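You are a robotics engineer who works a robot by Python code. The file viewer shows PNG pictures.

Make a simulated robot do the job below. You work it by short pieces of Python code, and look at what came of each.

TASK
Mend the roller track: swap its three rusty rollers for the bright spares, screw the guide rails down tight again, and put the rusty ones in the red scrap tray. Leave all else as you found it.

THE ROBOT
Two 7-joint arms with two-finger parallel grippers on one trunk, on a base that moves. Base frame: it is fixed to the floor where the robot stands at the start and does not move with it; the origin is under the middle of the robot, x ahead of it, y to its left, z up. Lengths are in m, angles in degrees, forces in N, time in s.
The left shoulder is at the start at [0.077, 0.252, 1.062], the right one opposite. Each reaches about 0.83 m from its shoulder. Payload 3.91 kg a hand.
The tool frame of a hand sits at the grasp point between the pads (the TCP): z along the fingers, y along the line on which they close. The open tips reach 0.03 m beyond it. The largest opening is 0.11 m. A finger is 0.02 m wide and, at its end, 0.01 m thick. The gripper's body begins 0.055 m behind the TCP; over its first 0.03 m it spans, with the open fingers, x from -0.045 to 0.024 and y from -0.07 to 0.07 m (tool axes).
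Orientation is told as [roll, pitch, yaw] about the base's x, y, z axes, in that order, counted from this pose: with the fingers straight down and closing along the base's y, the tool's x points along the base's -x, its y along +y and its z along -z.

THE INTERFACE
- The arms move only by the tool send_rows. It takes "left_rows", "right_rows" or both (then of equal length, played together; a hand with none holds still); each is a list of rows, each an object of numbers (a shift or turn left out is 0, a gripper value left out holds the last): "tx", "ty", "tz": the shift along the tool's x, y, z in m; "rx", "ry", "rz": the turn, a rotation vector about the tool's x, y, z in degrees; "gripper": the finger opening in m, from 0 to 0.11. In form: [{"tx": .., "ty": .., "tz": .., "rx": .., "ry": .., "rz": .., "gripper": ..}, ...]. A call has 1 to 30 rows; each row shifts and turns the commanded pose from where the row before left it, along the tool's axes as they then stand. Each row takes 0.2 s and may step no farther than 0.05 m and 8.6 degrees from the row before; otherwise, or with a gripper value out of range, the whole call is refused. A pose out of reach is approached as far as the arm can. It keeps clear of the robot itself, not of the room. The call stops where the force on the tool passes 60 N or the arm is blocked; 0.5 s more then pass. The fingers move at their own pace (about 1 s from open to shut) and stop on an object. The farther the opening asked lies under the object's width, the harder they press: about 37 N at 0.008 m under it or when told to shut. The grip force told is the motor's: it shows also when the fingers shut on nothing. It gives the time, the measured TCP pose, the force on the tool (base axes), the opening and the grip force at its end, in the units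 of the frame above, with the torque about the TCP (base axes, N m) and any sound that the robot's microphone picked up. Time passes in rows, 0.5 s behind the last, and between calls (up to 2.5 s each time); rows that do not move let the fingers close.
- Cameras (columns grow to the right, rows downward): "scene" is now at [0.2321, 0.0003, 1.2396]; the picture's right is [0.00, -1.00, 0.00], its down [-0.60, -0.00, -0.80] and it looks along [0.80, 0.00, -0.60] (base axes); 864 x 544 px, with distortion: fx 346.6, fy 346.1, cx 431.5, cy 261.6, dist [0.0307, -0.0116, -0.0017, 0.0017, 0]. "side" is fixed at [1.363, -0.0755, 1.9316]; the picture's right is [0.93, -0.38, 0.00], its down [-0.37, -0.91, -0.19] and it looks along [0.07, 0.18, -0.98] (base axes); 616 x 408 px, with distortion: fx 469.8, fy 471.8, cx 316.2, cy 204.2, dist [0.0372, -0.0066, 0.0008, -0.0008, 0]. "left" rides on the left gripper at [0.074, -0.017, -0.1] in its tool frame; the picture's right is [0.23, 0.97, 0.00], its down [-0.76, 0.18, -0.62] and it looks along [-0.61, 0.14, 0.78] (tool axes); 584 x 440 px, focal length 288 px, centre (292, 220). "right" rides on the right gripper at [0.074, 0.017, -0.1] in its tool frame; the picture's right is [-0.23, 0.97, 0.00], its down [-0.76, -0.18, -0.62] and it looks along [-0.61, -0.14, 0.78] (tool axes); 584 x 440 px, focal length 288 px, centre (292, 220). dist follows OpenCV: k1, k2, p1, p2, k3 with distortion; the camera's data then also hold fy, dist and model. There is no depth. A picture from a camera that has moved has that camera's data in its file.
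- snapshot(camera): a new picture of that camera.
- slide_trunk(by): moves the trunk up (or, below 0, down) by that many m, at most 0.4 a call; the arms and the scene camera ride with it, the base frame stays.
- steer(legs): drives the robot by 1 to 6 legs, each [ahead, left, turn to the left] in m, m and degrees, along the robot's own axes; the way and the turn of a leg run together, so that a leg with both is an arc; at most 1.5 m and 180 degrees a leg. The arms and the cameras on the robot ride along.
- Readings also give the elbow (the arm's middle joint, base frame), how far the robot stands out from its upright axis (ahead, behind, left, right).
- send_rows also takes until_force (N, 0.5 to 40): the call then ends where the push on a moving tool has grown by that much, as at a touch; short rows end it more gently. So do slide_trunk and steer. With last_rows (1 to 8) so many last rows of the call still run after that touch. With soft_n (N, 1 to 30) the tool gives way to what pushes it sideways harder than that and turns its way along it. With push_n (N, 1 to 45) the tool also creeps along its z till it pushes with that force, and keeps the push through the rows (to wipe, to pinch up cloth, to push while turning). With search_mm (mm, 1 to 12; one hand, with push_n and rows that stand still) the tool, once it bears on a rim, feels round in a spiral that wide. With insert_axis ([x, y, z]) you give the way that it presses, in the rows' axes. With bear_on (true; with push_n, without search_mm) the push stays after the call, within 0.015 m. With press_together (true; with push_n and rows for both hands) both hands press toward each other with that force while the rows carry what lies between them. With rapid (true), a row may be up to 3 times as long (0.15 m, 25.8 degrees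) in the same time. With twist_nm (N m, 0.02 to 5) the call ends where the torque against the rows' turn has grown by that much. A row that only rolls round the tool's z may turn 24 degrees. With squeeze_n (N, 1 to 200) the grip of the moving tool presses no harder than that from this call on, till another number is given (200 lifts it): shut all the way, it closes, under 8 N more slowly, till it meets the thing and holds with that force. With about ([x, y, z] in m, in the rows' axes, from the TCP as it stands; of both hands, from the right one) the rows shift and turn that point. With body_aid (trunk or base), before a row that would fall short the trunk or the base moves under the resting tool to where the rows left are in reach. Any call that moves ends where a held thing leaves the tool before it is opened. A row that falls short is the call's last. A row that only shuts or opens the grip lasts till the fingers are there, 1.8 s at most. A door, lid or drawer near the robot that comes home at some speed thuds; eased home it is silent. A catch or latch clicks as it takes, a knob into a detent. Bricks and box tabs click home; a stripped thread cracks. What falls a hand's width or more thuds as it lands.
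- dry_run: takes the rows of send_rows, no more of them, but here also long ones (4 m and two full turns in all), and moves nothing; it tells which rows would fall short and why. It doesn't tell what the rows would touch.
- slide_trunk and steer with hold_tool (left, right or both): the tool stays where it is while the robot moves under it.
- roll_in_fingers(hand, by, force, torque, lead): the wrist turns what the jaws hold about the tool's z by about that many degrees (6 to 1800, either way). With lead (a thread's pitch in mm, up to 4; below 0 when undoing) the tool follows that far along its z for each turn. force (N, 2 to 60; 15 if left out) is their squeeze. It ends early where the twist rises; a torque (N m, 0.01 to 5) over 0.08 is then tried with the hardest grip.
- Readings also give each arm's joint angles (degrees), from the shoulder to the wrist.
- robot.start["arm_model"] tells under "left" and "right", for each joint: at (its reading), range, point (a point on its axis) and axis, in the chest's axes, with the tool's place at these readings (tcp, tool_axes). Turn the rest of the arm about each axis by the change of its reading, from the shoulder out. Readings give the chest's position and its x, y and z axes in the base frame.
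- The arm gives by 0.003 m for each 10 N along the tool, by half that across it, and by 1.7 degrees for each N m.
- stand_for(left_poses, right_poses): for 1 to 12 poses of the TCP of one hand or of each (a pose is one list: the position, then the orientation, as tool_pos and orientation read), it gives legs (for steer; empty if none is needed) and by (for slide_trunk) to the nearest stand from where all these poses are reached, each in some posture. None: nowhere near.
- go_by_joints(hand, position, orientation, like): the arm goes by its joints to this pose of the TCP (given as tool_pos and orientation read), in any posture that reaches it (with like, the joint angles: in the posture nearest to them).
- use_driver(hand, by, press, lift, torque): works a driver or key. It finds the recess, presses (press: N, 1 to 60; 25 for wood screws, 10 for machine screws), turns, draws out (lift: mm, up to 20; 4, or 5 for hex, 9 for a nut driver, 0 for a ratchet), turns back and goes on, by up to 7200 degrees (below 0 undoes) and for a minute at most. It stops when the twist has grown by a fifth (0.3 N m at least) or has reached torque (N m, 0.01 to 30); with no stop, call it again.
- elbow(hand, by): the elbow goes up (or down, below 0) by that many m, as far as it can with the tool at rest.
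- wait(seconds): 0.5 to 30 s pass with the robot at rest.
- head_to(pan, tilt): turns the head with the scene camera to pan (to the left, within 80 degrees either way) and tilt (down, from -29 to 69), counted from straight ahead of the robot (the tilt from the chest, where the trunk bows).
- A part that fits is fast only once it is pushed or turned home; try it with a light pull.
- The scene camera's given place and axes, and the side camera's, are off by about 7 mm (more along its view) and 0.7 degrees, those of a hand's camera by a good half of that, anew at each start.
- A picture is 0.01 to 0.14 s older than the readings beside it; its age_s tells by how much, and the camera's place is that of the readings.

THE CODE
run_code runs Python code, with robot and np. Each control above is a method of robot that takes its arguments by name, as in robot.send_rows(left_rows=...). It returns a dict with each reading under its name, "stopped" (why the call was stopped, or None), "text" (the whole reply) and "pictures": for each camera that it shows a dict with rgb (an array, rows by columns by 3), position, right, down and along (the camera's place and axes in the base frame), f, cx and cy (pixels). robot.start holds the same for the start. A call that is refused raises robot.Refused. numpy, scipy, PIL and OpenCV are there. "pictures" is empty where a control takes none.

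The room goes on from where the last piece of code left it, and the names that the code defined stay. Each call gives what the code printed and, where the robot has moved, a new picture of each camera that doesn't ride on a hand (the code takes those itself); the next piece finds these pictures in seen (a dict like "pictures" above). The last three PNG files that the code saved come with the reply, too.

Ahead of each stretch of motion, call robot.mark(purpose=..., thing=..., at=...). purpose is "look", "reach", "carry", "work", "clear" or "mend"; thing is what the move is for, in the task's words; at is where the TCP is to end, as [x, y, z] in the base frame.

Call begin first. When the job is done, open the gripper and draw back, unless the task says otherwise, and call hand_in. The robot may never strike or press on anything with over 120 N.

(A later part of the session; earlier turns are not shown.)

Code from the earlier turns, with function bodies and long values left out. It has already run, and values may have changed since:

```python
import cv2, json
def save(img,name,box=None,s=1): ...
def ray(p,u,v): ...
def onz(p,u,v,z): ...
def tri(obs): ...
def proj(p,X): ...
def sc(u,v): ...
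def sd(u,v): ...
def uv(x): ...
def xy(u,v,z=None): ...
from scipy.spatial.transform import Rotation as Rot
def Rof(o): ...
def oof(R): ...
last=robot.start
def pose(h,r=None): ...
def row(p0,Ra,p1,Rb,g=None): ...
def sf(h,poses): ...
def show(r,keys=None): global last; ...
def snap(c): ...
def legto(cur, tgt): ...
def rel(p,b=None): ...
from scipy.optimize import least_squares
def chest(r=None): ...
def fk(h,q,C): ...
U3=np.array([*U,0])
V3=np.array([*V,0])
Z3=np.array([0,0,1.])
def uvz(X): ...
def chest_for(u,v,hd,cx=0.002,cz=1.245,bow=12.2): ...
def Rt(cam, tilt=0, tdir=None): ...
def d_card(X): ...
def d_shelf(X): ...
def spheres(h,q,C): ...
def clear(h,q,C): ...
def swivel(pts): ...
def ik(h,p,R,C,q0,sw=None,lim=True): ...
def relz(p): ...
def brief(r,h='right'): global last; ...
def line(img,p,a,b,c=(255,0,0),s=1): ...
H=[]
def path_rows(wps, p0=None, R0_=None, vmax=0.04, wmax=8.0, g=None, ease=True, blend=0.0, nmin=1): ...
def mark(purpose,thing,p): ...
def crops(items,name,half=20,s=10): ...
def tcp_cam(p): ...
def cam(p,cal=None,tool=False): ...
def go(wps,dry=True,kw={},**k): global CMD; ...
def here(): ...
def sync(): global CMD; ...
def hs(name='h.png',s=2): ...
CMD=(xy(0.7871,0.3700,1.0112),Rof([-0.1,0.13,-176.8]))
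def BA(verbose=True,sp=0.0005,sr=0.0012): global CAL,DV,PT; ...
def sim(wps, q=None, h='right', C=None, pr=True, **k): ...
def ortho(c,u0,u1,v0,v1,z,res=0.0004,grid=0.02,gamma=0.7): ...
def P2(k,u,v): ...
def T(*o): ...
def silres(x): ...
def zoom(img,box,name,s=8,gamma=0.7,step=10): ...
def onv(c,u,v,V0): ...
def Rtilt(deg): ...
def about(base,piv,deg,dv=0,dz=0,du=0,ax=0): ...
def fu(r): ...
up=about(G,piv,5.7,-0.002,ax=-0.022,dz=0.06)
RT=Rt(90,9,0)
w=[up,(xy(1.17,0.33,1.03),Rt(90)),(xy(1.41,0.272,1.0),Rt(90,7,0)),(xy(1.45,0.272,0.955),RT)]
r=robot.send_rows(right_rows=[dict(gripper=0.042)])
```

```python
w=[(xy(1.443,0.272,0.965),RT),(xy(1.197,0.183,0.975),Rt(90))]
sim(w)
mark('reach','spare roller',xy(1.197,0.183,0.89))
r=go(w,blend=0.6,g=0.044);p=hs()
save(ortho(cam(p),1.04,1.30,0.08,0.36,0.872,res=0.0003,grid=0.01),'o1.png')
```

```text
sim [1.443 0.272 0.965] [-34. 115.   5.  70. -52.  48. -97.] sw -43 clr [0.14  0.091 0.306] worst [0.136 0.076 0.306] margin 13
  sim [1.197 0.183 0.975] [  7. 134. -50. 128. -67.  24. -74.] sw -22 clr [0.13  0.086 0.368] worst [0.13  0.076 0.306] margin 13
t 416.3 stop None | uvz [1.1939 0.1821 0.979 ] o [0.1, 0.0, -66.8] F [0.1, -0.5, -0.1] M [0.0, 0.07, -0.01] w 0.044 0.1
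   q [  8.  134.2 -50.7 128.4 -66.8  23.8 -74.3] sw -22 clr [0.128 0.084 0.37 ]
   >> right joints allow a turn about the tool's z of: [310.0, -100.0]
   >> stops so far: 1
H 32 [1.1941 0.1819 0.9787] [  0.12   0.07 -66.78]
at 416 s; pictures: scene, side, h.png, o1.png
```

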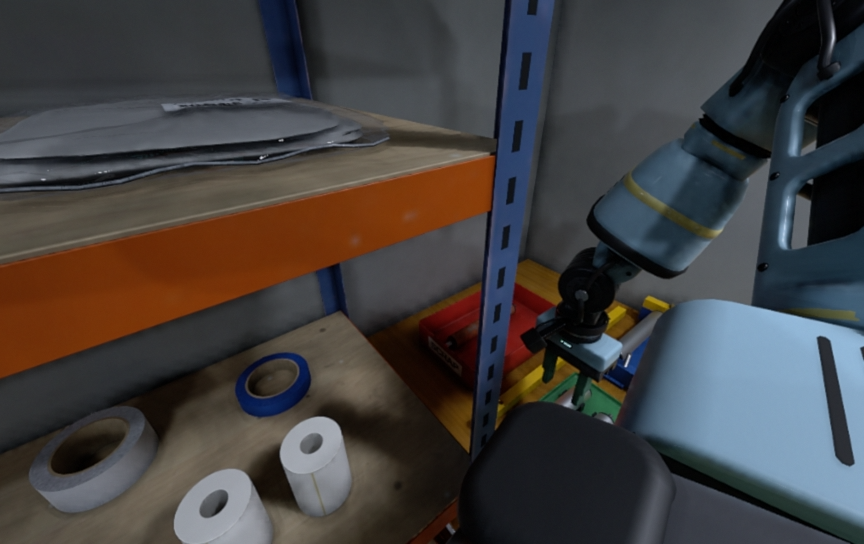

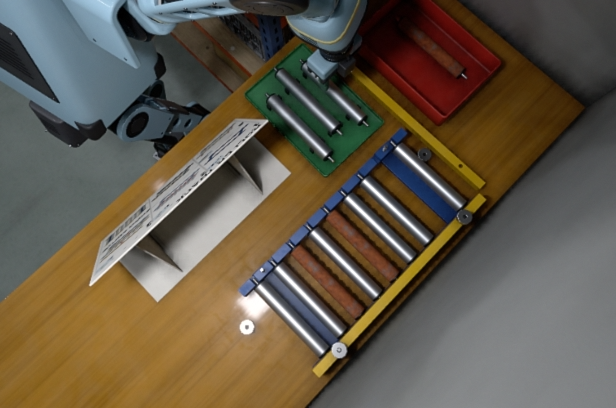

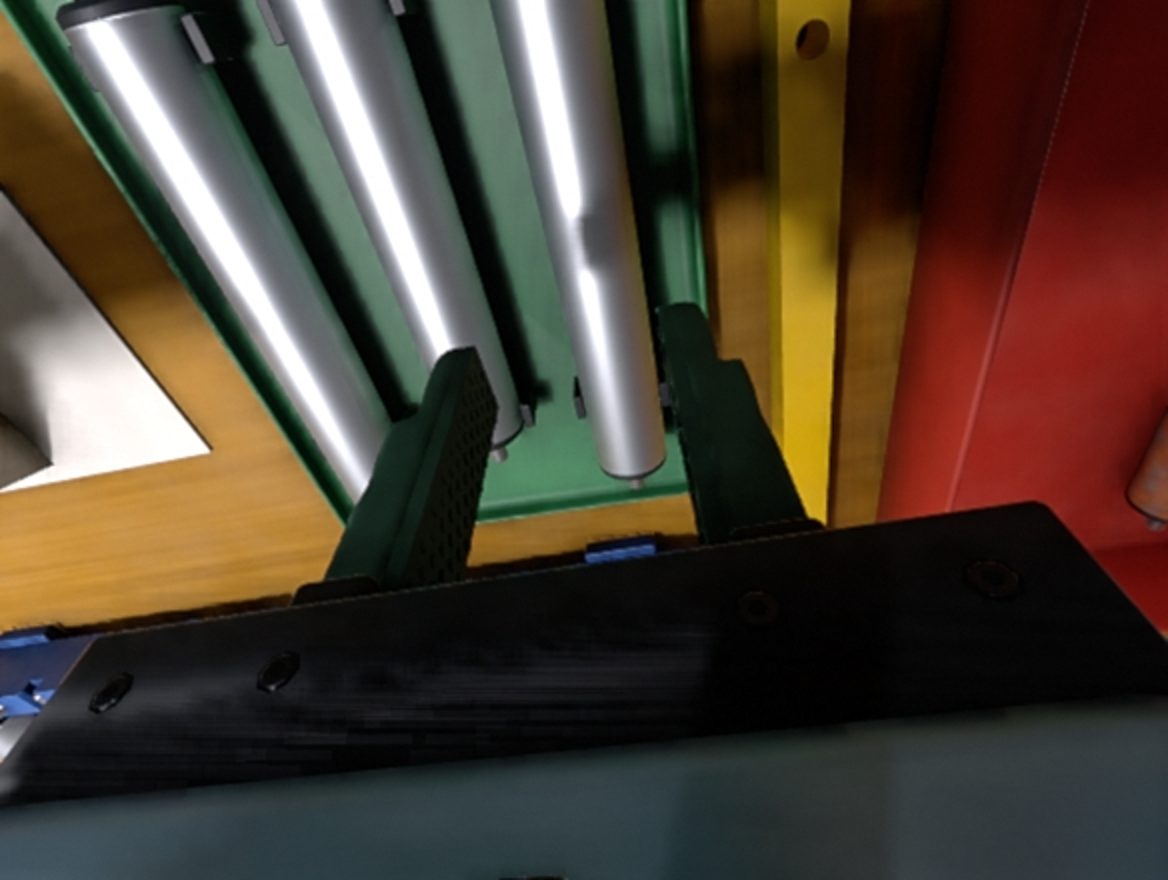

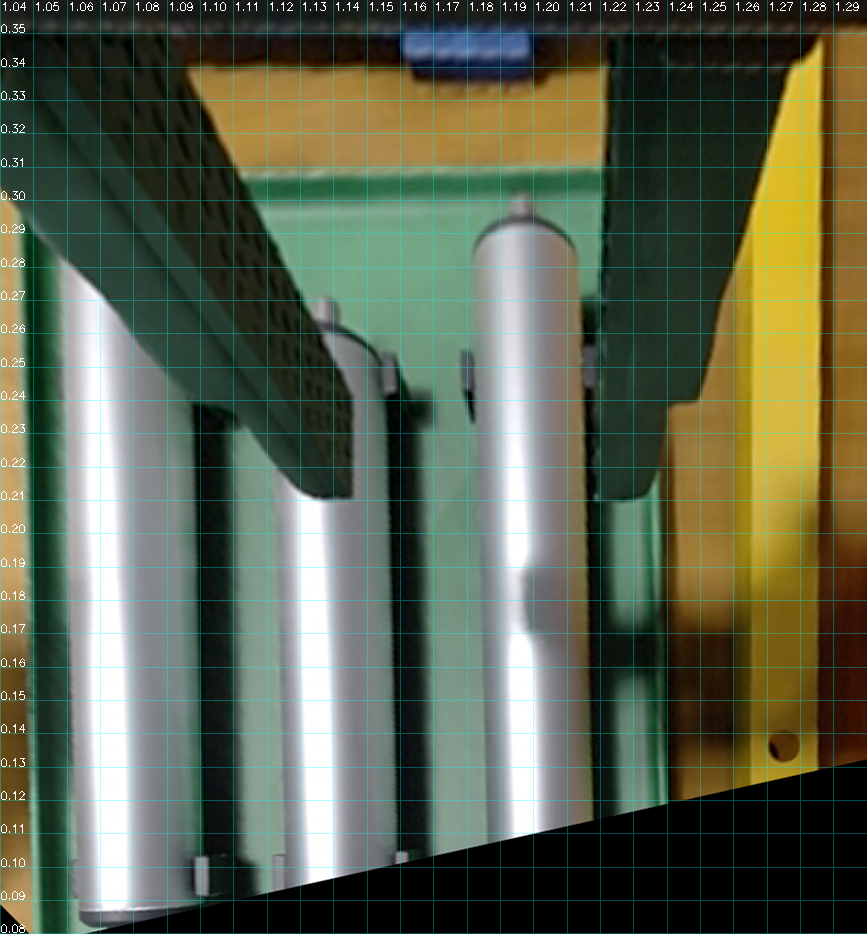

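```python
def meas():
    t,R=here();t2=np.array(last['right_tool_pos'])-[0,0,0.0009];R2=Rof(last['right_orientation'])
    return (t+t2)/2,Rot.from_matrix([R,R2]).mean().as_matrix()
def sync():
    global CMD
    CMD=meas();print('   synced',uvz(CMD[0])[0],np.round(oof(CMD[1]),2))
print('s3 tip',T((12,492,56),(13,371,343),(14,793,105),(16,348,217),(18,303,153),(22,232,305),(23,204,324)))
print('s2 tip',T((12,353,137),(16,336,381),(18,310,326)))
crops([(H[k]['rgb'],(u/2-.25,v/2-.25)) for k,u,v in[(12,492,56),(13,371,343),(14,793,105),(16,348,217),(18,303,153),(22,232,305),(23,204,324),(32,637,486)]],'g.png',half=20,s=10)
def cylfit(S,x0,r=0.016):
    # x: u at v0, du/dv, z ; silhouettes S
    def f(x):
        A=xy(x[0],0.183,x[2]);a=V3+x[1]*U3;a=a/np.linalg.norm(a);e=[]
        for k,u,v in S:
            o,d=ray(*P2(k,u,v));n=np.cross(d,a);n/=np.linalg.norm(n);e.append(abs((A-o)@n)-r)
        return e
    s=least_squares(f,x0,x_scale=[.001,.01,.001]);return s.x,(s.fun*1000).round(1)
print(cylfit([(32,491,0),(32,606,0),(32,596,445),(32,665,445),(18,0,168),(18,0,269),(18,200,120),(18,200,222),(16,0,211),(16,0,310),(16,250,175),(16,250,273),(22,0,96),(22,108,256),(22,130,15),(22,250,205)],[1.2,-0.026,0.871]))
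```

```text
s3 tip (array([1.1969, 0.3011, 0.8705]), [0.0009, 0.0015, 0.0013, 0.0005, 0.0015, 0.0006, 0.0006])
s2 tip (array([1.1362, 0.2705, 0.8688]), [0.0002, 0.0004, 0.0002])
(array([ 1.2005, -0.0283,  0.8704]), array([-0.1, -0.1, -0.6, -0.5, -0.6, -0.7, -0.9, -1.6, -0.7, -0.4, -0.5, -2.3, -1.5, -0.4, -3.6, -0.8]))
at 416 s; pictures: g.png
```

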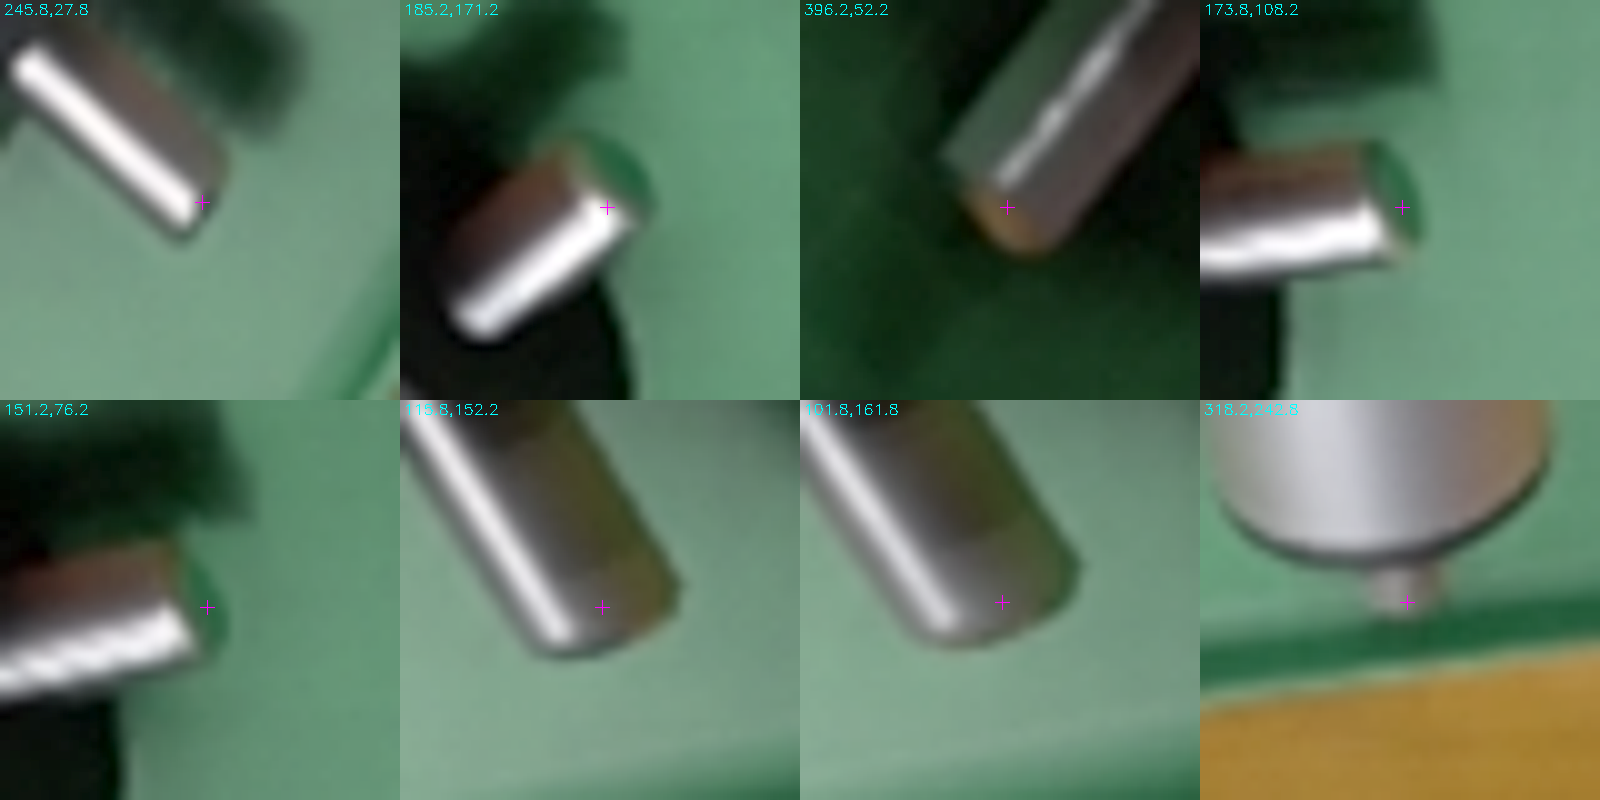

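```python
sync()
r=go([(xy(1.2005,0.1815,0.93),Rt(88.4)),(xy(1.2005,0.1815,0.888),Rt(88.4))],vmax=0.025,g=0.039,blend=0.5);print(fu(r));p=hs('h0.png')
```

```text
synced [1.194  0.182  0.9784] [  0.11   0.03 -66.79]
t 417.6 stop None | uvz [1.2033 0.1809 0.8876] o [-0.1, -0.1, -68.6] F [-0.5, -0.2, 0.2] M [-0.01, 0.01, 0.0] w 0.039 0.0
   q [-24.1 131.5 -37.7 121.  -83.1   5.5 -51. ] sw -6 clr [0.145 0.074 0.382]
   >> right joints allow a turn about the tool's z of: [360.0, -200.0]
   >> stops so far: 1
('F(u,v,z)', array([-0.5, -0. ,  0.2]), 'M(u,v,z)', array([-0.01, -0.01,  0.  ]))
H 33 [1.2031 0.1816 0.8855] [ -0.13  -0.04 -68.54]
at 418 s; pictures: scene, side, h0.png
```

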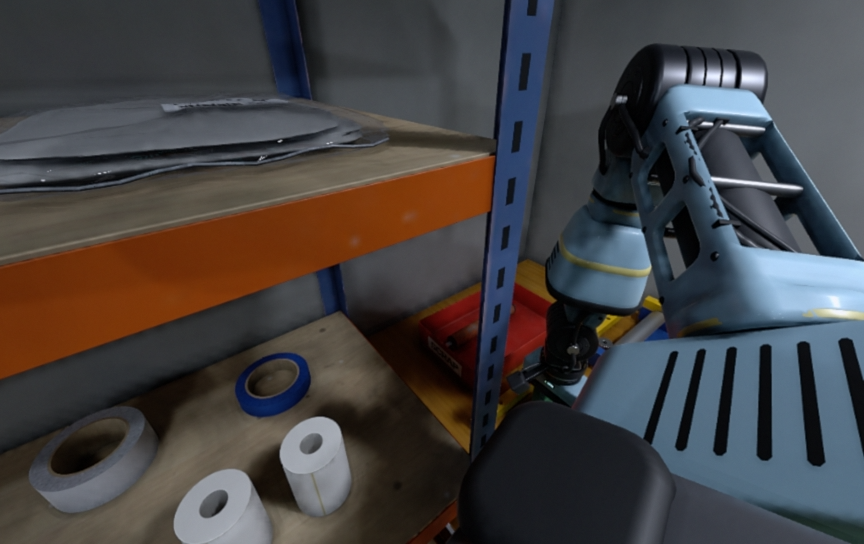

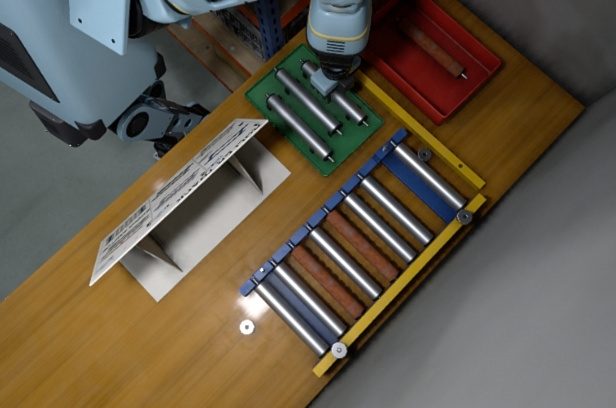

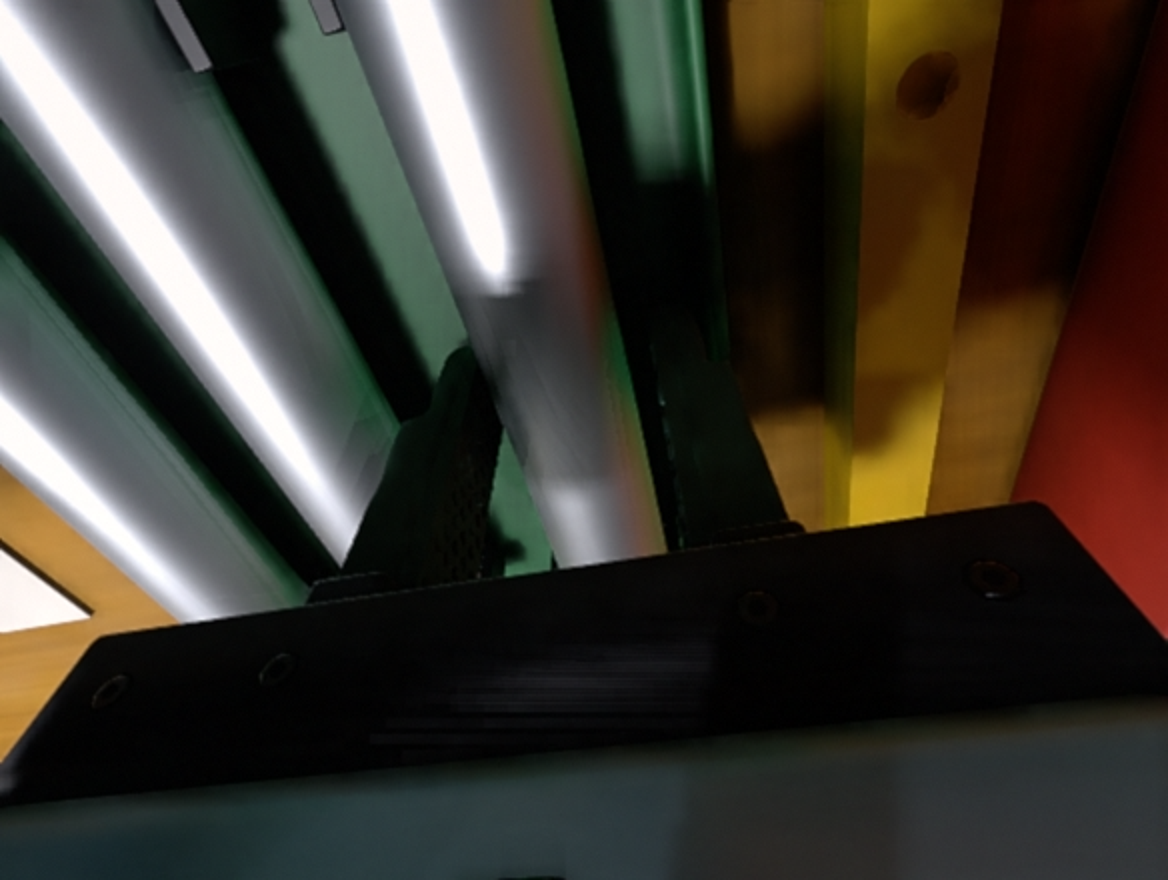

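```python
sync()
r=go([(xy(1.2005,0.1815,0.8877),Rt(88.4))],g=0.036,dry=False)
r=robot.send_rows(right_rows=[dict(gripper=0.0),{},{}]);brief(r);print(fu(r));p=hs('h0.png');GS=meas();print(uvz(GS[0]),oof(GS[1]))
mark('carry','spare roller',xy(1.1433,0.487,0.913))
r=go([(xy(1.2005,0.1815,0.99),Rt(88.4))],vmax=0.03);print(fu(r));p=hs()
```

```text
synced [1.2032 0.1812 0.8861] [ -0.12  -0.07 -68.57]
t 418.3 stop None | uvz [1.1997 0.1815 0.8893] o [-0.1, -0.1, -68.6] F [-0.8, 0.2, 0.1] M [-0.01, 0.05, 0.0] w 0.0362 0.0
   q [-23.7 131.9 -38.6 121.6 -83.4   4.8 -50.8] sw -5 clr [0.143 0.074 0.382]
   >> right joints allow a turn about the tool's z of: [360.0, -200.0]
   >> stops so far: 1
t 419.3 stop None | uvz [1.2009 0.1821 0.8883] o [-0.2, -0.2, -68.7] F [2.3, -1.3, 2.3] M [0.06, 0.03, -0.25] w 0.0311 37.4
   q [-23.8 132.  -38.6 121.5 -83.3   4.8 -50.7] sw -5 clr [0.144 0.074 0.382]
   >> right joints allow a turn about the tool's z of: [360.0, -200.0]
   >> stops so far: 1
('F(u,v,z)', array([1.6, 2.1, 2.3]), 'M(u,v,z)', array([ 0.07, -0.  , -0.25]))
H 34 [1.2004 0.1825 0.8891] [ -0.11  -0.16 -68.76]
[[1.2006 0.1823 0.8883]] [np.float64(-0.15679811226821214), np.float64(-0.18082043544532647), np.float64(-68.72881879523189)]
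t 420.7 stop None | uvz [1.2008 0.1817 0.9917] o [0.0, -0.3, -68.5] F [0.2, 0.4, -1.9] M [0.0, 0.02, 0.02] w 0.0311 37.0
   q [ 10.1 134.8 -49.9 127.9 -64.3  26.9 -74.4] sw -24 clr [0.133 0.084 0.371]
   >> right joints allow a turn about the tool's z of: [290.0, -100.0]
   >> stops so far: 1
('F(u,v,z)', array([ 0.3, -0.3, -1.9]), 'M(u,v,z)', array([ 0.01, -0.02,  0.02]))
H 35 [1.2001 0.183  0.99  ] [ -0.13   0.03 -68.61]
at 421 s; pictures: scene, side, h0.png, h.png
```

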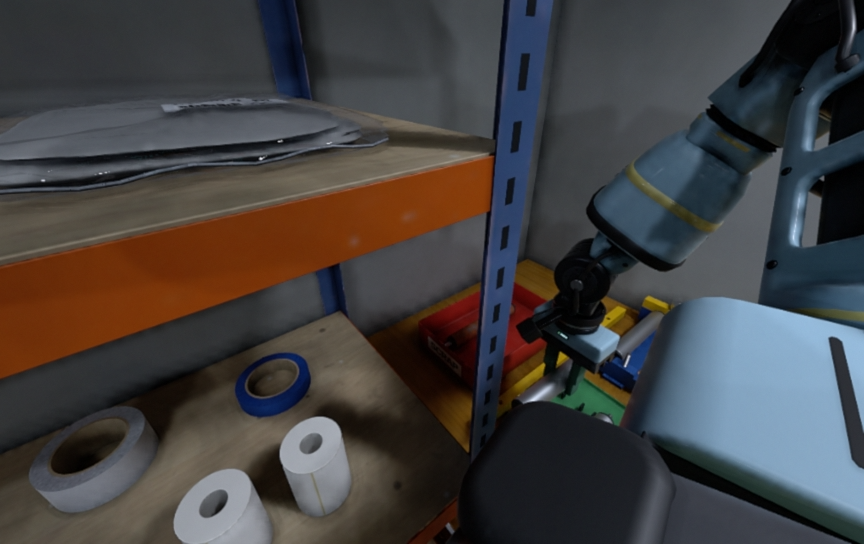

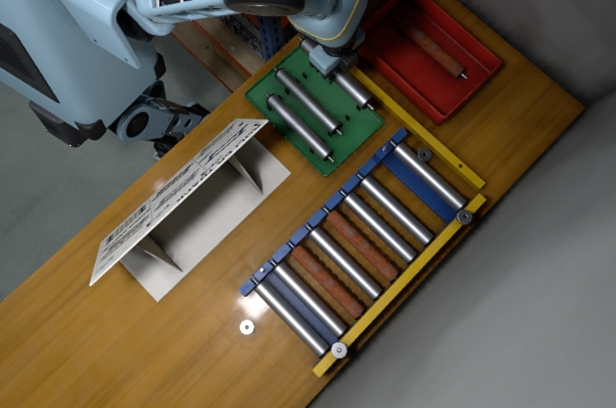

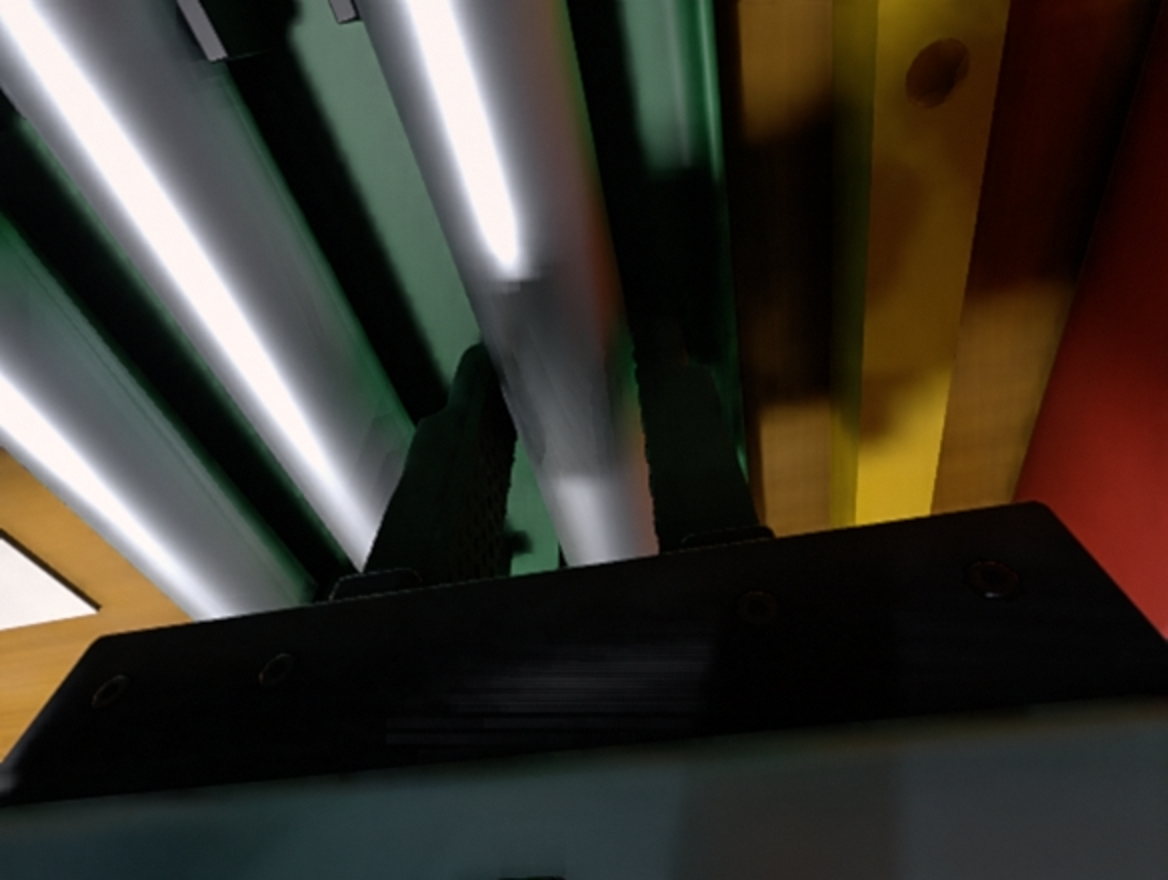

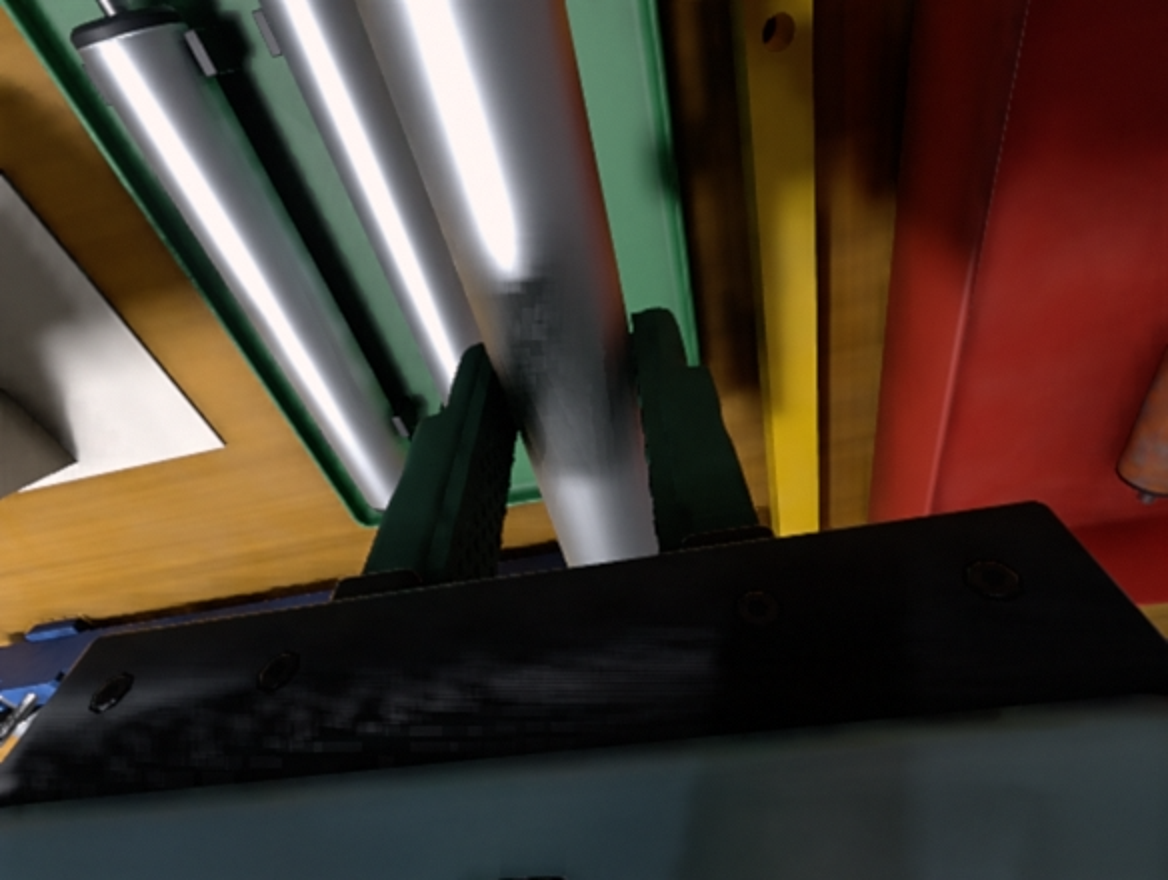

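```python
from scipy.ndimage import gaussian_filter, map_coordinates
def edge(img,p0,p1,n=12,half=4):
    # strongest colour edge across the segment p0-p1 (1x px)
    a=gaussian_filter(np.asarray(img).astype(float),(0.6,0.6,0));p0=np.array(p0,float);p1=np.array(p1,float);t=(p1-p0)/np.linalg.norm(p1-p0);nr=np.array([t[1],-t[0]]);out=[]
    for s in np.linspace(0,1,n):
        c=p0+(p1-p0)*s;ds=np.arange(-half,half+.01,0.1);prof=0
        for al in np.arange(-3,3.1,1):
            X=c+al*t+ds[:,None]*nr;prof=prof+np.stack([map_coordinates(a[...,k],[X[:,1],X[:,0]],order=1,mode='nearest') for k in range(3)],1)/7
        g=np.linalg.norm(np.gradient(gaussian_filter(prof,(4,0)),axis=0),axis=1);i=g.argmax()
        out.append(np.r_[c+ds[i]*nr,g[i]*10])
    return np.array(out)
def inhand(k,show=False,r=None):
    im=H[k]['rgb'];E=[edge(im,(181.5,4),(240,164)),edge(im,(284.5,4),(312,150)),edge(im,(263,228),(281,279),n=5)]
    ct=cam(H[k],tool=True);pts=np.vstack(E);pts=pts[pts[:,2]>2.0]
    def f(x):
        A=np.array([0,x[0],x[1]]);a=np.array([1,x[2],x[3]]);a=a/np.linalg.norm(a);e=[]
        for u,v,_ in pts:
            o,d=ray(ct,u,v);n=np.cross(d,a);n/=np.linalg.norm(n);e.append((abs((A-o)@n)-0.0155)*1000)
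        return e
    s=least_squares(f,[0,0.0175,0,0],x_scale=[.001,.001,.01,.01],loss='soft_l1',f_scale=0.1)
    print(k,'y,z mm',(s.x[:2]*1000).round(2),'yaw,pitch deg',np.degrees(s.x[2:]).round(2),'n',len(pts),'rms',np.std(s.fun).round(2))
    if show: print([e[:,0].round(1) for e in E])
    return s.x
for k in(27,28,29,30,34,35): inhand(k,k in(30,35))
```

```text
27 y,z mm [ 0.49 15.41] yaw,pitch deg [ 0.43 -0.3 ] n 28 rms 0.22
28 y,z mm [ 0.24 16.18] yaw,pitch deg [ 0.54 -0.21] n 28 rms 0.06
29 y,z mm [ 0.35 15.88] yaw,pitch deg [ 0.81 -1.29] n 28 rms 0.15
30 y,z mm [ 0.53 16.  ] yaw,pitch deg [0.17 0.73] n 29 rms 0.1
[array([181.2, 186.5, 191.8, 197.2, 202.5, 207.8, 213.3, 218.6, 224. , 229.4, 234.7, 240. ]), array([283.9, 285.2, 289. , 291.7, 294.2, 296.6, 299.2, 301.8, 304. , 307. , 309.4, 311.8]), array([263.5, 268.1, 272.8, 277. , 281.7])]
34 y,z mm [ 0.4  15.93] yaw,pitch deg [ 0.19 -0.76] n 29 rms 0.06
35 y,z mm [ 0.54 15.15] yaw,pitch deg [-0.07  0.15] n 29 rms 0.07
[array([178.7, 184.3, 189.7, 195.2, 200.6, 206.2, 211.6, 217.2, 222.6, 228. , 233.6, 239.2]), array([282.8, 285.5, 288.1, 290.7, 293.3, 295.9, 298.5, 301.1, 303.9, 306.5, 309.1, 311.6]), array([263.7, 267.7, 272.7, 277.3, 281.8])]
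at 421 s; pictures: none, as the robot has not moved
```

```python
def grip_model(GS,vtip,zaxis):
    # roller axis and far tip in the tool frame: level at the grasp, centred by the pads
    p,R=GS;x=R[:,0];pitch=np.arcsin(x[2])        # >0: tool x (near end) up
    a=np.array([np.cos(pitch),0,np.sin(pitch)])   # near-pointing axis
    c=np.array([0,0,p[2]-zaxis]);Lh=vtip-uvz(p)[0][1]
    return dict(tip=c-a*Lh,pitch=np.degrees(pitch))
def tool_for(gm,u,v,z,th,yaw=0):
    R=Rtilt(th+gm['pitch'])@Rt(90+yaw);return xy(u,v,z)-R@gm['tip'],R
def tip_now(gm):
    p,R=meas();x=R[:,0]
    return uvz(p+R@gm['tip'])[0],round(np.degrees(np.arcsin(x[2]))-gm['pitch'],2),round(np.degrees(np.arctan2(-x@V3,x@U3))-90,2)
gm=grip_model(GS,0.3008,0.8704);print(gm)
US=1.1443
w=[tool_for(gm,US,0.575,0.955,9),tool_for(gm,US,0.586,0.8935,9)]
sim(w)
mark('carry','spare roller',w[-1][0])
r=go(w,blend=0.5);r=robot.send_rows(right_rows=[{},{},{}]);brief(r);print(fu(r),tip_now(gm));p=hs()
```

```text
{'tip': array([-0.1185,  0.    ,  0.0182]), 'pitch': np.float64(-0.18082043544533508)}
  sim [1.144 0.461 0.991] [  46.  113.  -86.   65.  -38.   65. -141.] sw -37 clr [0.113 0.141 0.088] worst [0.113 0.099 0.088] margin 13
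  sim [1.144 0.472 0.93 ] [  49.  105.  -94.   57.  -34.   61. -146.] sw -32 clr [0.079 0.141 0.077] worst [0.079 0.099 0.077] margin 13
t 423.1 stop None | uvz [1.1452 0.472  0.9299] o [0.1, 8.8, -67.2] F [-0.6, -0.5, -3.1] M [0.03, -0.03, -0.04] w 0.0311 36.9
   q [  45.5  103.6  -92.9   57.1  -33.4   60.4 -145.2] sw -32 clr [0.085 0.148 0.079]
   >> right joints allow a turn about the tool's z of: [350.0, -30.0]
   >> stops so far: 1
t 423.7 stop None | uvz [1.1454 0.4721 0.93  ] o [0.0, 8.8, -67.2] F [0.6, -0.5, -3.9] M [-0.03, 0.0, -0.02] w 0.0311 36.9
   q [  45.4  103.6  -92.8   57.2  -33.5   60.4 -145.2] sw -32 clr [0.085 0.147 0.079]
   >> right joints allow a turn about the tool's z of: [350.0, -30.0]
   >> stops so far: 1
('F(u,v,z)', array([ 0.4,  0.7, -3.9]), 'M(u,v,z)', array([-0.03, -0.01, -0.02])) (array([1.145 , 0.5862, 0.8931]), np.float64(8.95), np.float64(-0.14))
H 36 [1.1452 0.4717 0.9293] [  0.1    8.75 -67.08]
at 424 s; pictures: scene, side, h.png
```

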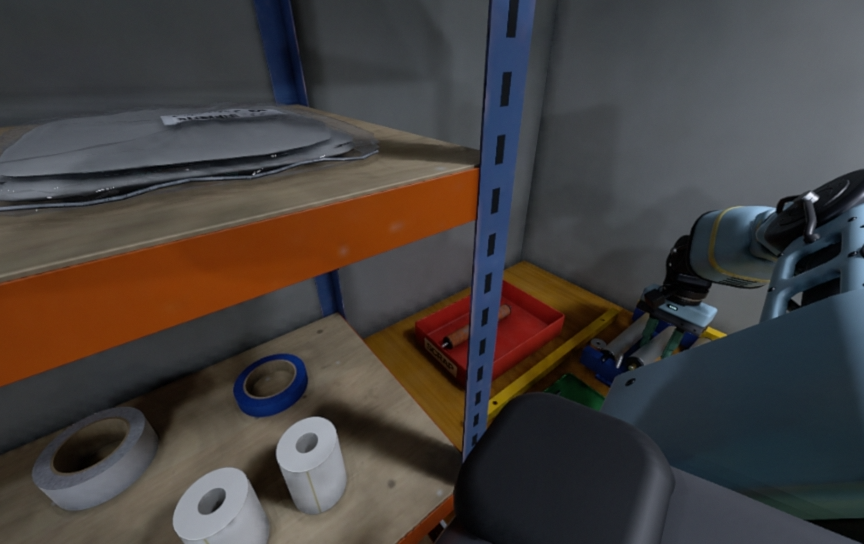

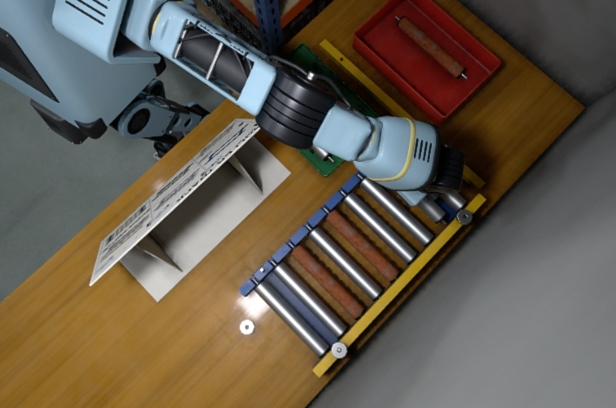

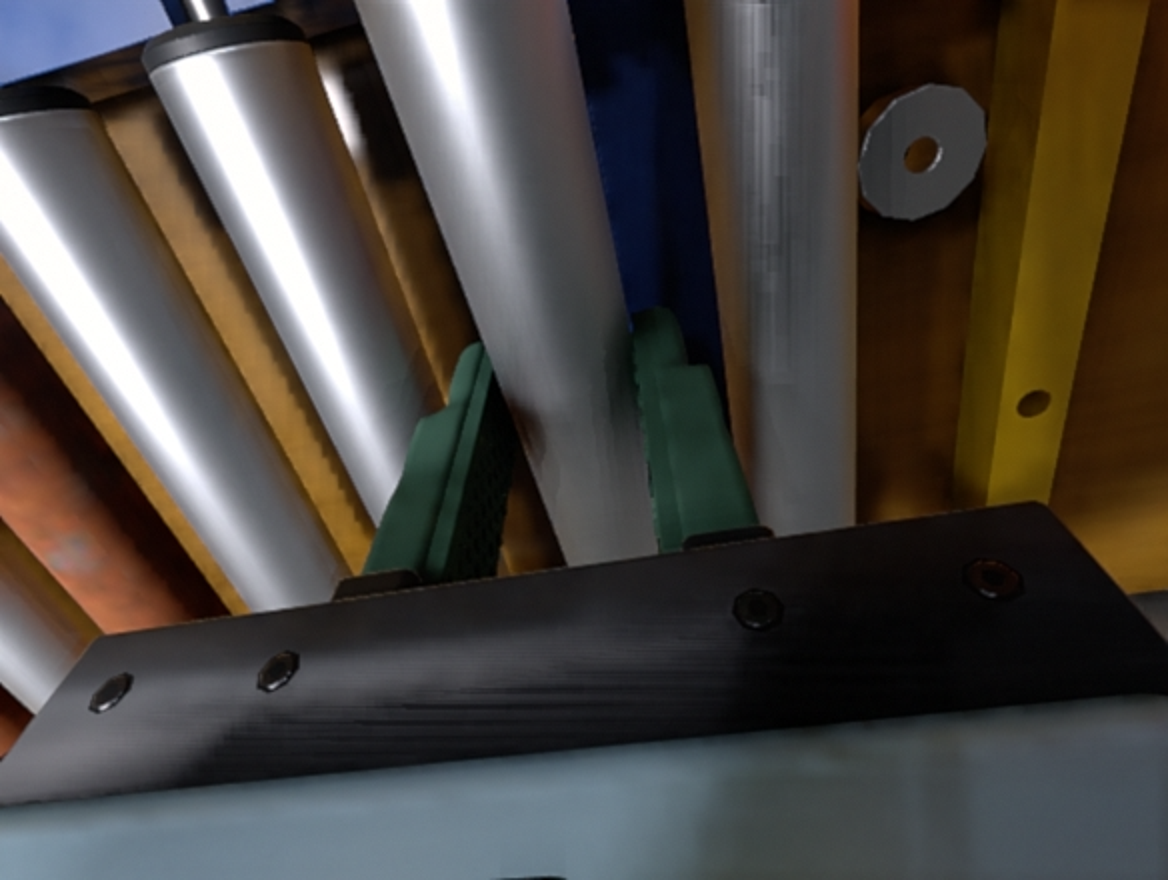

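```python
def sil_points(c,uc,side,vs,r=0.0155,z=0.895):
    o=uvz(c['position'])[0];d=np.array([uc-o[0],z-o[2]]);L=np.linalg.norm(d);a=np.arctan2(d[1],d[0])+side*np.arcsin(r/L);t=np.sqrt(L*L-r*r)
    return proj(c,np.array([xy(o[0]+t*np.cos(a),v,o[2]+t*np.sin(a)) for v in vs]))
def locate(k,gm,uc,draw=None,nb=(-1,1)):
    c=cam(H[k]);im=H[k]['rgb'];obs=[];vis=np.ascontiguousarray(im).astype(np.uint8).copy()
    for j in nb:
        for side in(-1,1):
            pp=sil_points(c,uc+0.055*j,side,np.linspace(0.40,0.55,60))
            ok=[i for i,(u,v) in enumerate(pp) if 6<v<(285-0.06*u) and 6<u<578 and not(160<u<262 and v>165) and not(312<u<392 and v>148)]
            if len(ok)<6: continue
            e=edge(im,pp[ok[0]],pp[ok[-1]],n=14,half=4)
            for u,v,g in e:
                if g>2.5 and not(160<u<262 and v>165) and not(312<u<392 and v>148): obs.append((j,u,v));cv2.circle(vis,(int(round(u)),int(round(v))),1,(255,0,255),-1)
    t0=H[k]['tcp']
    def Q(x): return Rot.from_rotvec([0,0,x[2]]).as_matrix()
    def f(x):
        e=[]
        for j,u,v in obs:
            o,d=ray(c,u,v);o=t0+Q(x)@(o-t0)+x[0]*U3+x[1]*Z3;d=Q(x)@d;n=np.cross(d,V3);n/=np.linalg.norm(n)
            e.append((abs((xy(uc+0.055*j,0.5,0.895)-o)@n)-0.0155)/0.0002)
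        return e+[x[0]/0.002,x[1]/0.0007,x[2]/0.003]
    s=least_squares(f,[0,0,0],x_scale=0.001,loss='soft_l1');x=s.x
    tip=t0+Q(x)@(H[k]['R']@gm['tip'])+x[0]*U3+x[1]*Z3
    print(k,'du,dz mm',(x[:2]*1000).round(2),'dyaw',np.degrees(x[2]).round(2),'n',len(obs),'rms',(np.std(s.fun[:-3])*0.2).round(2),'tip',uvz(tip)[0],'raw',uvz(t0+H[k]['R']@gm['tip'])[0])
    if draw: save(vis,draw,s=2)
    return uvz(tip)[0]
gr=grip_model((H[27]['tcp'],H[27]['R']),0.6065,0.895)
for k in(27,28,29): locate(k,gr,1.1435)
locate(36,gm,1.1435,'o.png')
```

```text
27 du,dz mm [-0.08  0.77] dyaw 0.0 n 56 rms 0.29 tip [1.1443 0.6064 0.8958] raw [1.1444 0.6064 0.895 ]
28 du,dz mm [-1.05 -0.68] dyaw -0.39 n 56 rms 0.42 tip [1.1434 0.6052 0.8951] raw [1.1452 0.6052 0.8958]
29 du,dz mm [-1.42  0.3 ] dyaw -0.42 n 56 rms 0.44 tip [1.1428 0.5851 0.8966] raw [1.1451 0.5851 0.8963]
36 du,dz mm [-0.99  0.71] dyaw -0.28 n 55 rms 0.24 tip [1.1435 0.586  0.8939] raw [1.145  0.586  0.8932]
at 424 s; pictures: o.png
```

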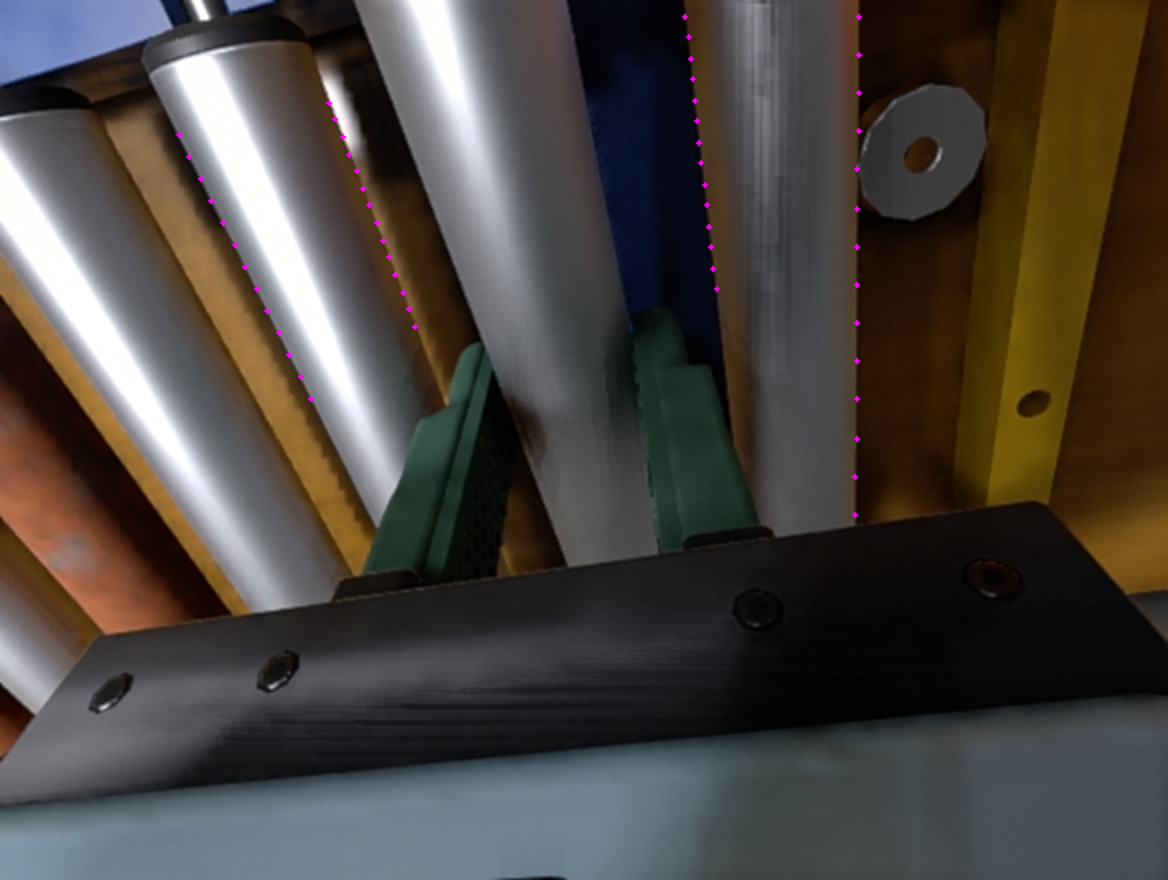

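```python
def wmove(du=0,dv=0,dz=0,n=1,**kw):
    # shift in table axes, keeping track of the commanded pose
    global CMD
    d=du*U3+dv*V3+dz*Z3;t=CMD[1].T@d/n;a=meas()[0]
    r=robot.send_rows(right_rows=[dict(tx=float(t[0]),ty=float(t[1]),tz=float(t[2]))]*n,**kw)
    global last;last=r
    s=1.0
    if r['stopped']: s=float(np.clip((meas()[0]-a)@d/(d@d),0,1))
    CMD=(CMD[0]+d*s,CMD[1])
    print('t',r['clock'],'stopped' if r['stopped'] else 'ok',fu(r),tip_now(gm),[l for l in r['text'].split('\n') if 'sound' in l or 'heard' in l])
    return r
mark('work','spare roller',xy(1.1443,0.487,0.913))
r=wmove(dv=0.010,n=7,until_force=3.5)
```

```text
t 425.2 stopped ('F(u,v,z)', array([ 0.5, -0.3, -1.8]), 'M(u,v,z)', array([0.01, 0.03, 0.03])) (array([1.1446, 0.5905, 0.8941]), np.float64(9.28), np.float64(0.04)) []
at 425 s; pictures: scene, side
```

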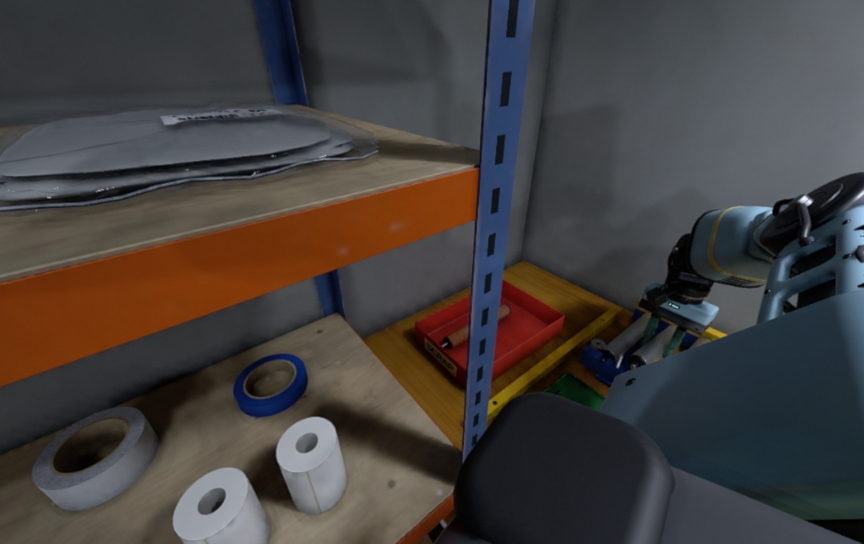

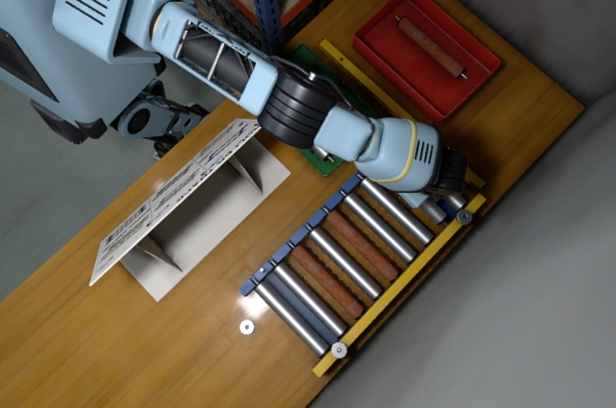

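```python
print(r['text'][-400:])
r=wmove(dv=0.0015,n=1)
```

```text
[1.104, 0.674, 35.7]
stands out: [0.281, 0.28, 0.439, 0.884]
chest position: [1.107, 0.6742, 1.2466]
chest axes: [[0.796, 0.5697, -0.2044], [-0.582, 0.8132, 0.0001], [0.1663, 0.1189, 0.9789]]
head pan, tilt: [-50.0, 30.0]
stops so far: 1
stopped in row 5 (right hand): the force on the tool changed by as much as was asked; the commanded pose now lies on the row's line, as far along as the tool got
t 425.8 ok ('F(u,v,z)', array([-0.2, -4.1, -1. ]), 'M(u,v,z)', array([ 0.  , -0.05, -0.05])) (array([1.1445, 0.5905, 0.8938]), np.float64(9.26), np.float64(-0.07)) []
at 426 s; pictures: scene, side
```

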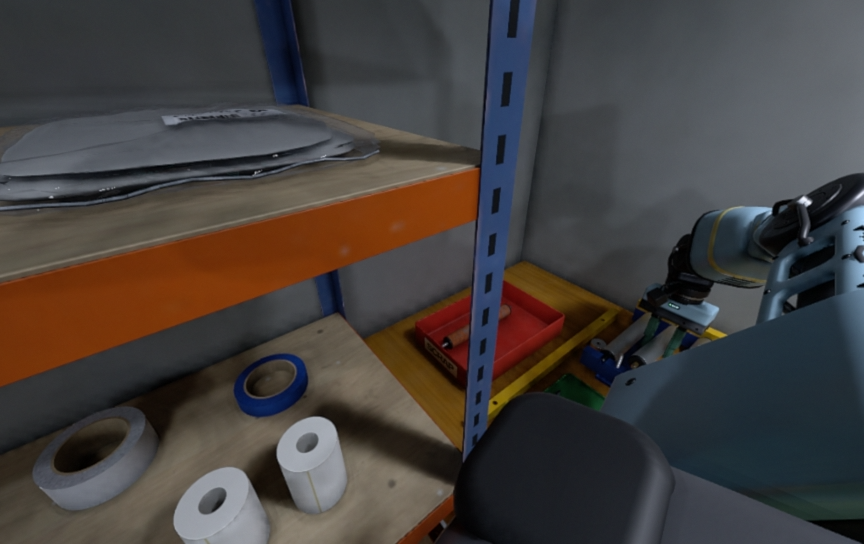

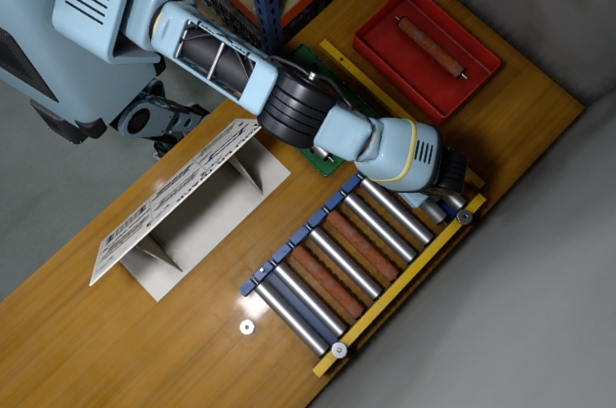

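```python
for i in range(3):
    r=wmove(dz=0.0013,n=1)
    if np.array(r['right_ft_force'])@V3>-1.5: break
```

```text
t 426.2 ok ('F(u,v,z)', array([-0. , -4.6, -1.6]), 'M(u,v,z)', array([ 0.13, -0.01, -0.02])) (array([1.1435, 0.5901, 0.894 ]), np.float64(9.52), np.float64(0.03)) []
t 426.6 ok ('F(u,v,z)', array([ 0.6, -3.7, -2.9]), 'M(u,v,z)', array([0.16, 0.01, 0.06])) (array([1.1438, 0.5909, 0.8942]), np.float64(9.66), np.float64(0.18)) []
t 427.3 ok ('F(u,v,z)', array([ 0.3,  0.5, -4.6]), 'M(u,v,z)', array([ 0.28, -0.03, -0.02])) (array([1.143 , 0.5918, 0.8947]), np.float64(9.38), np.float64(-0.06)) []
at 427 s; pictures: scene, side
```

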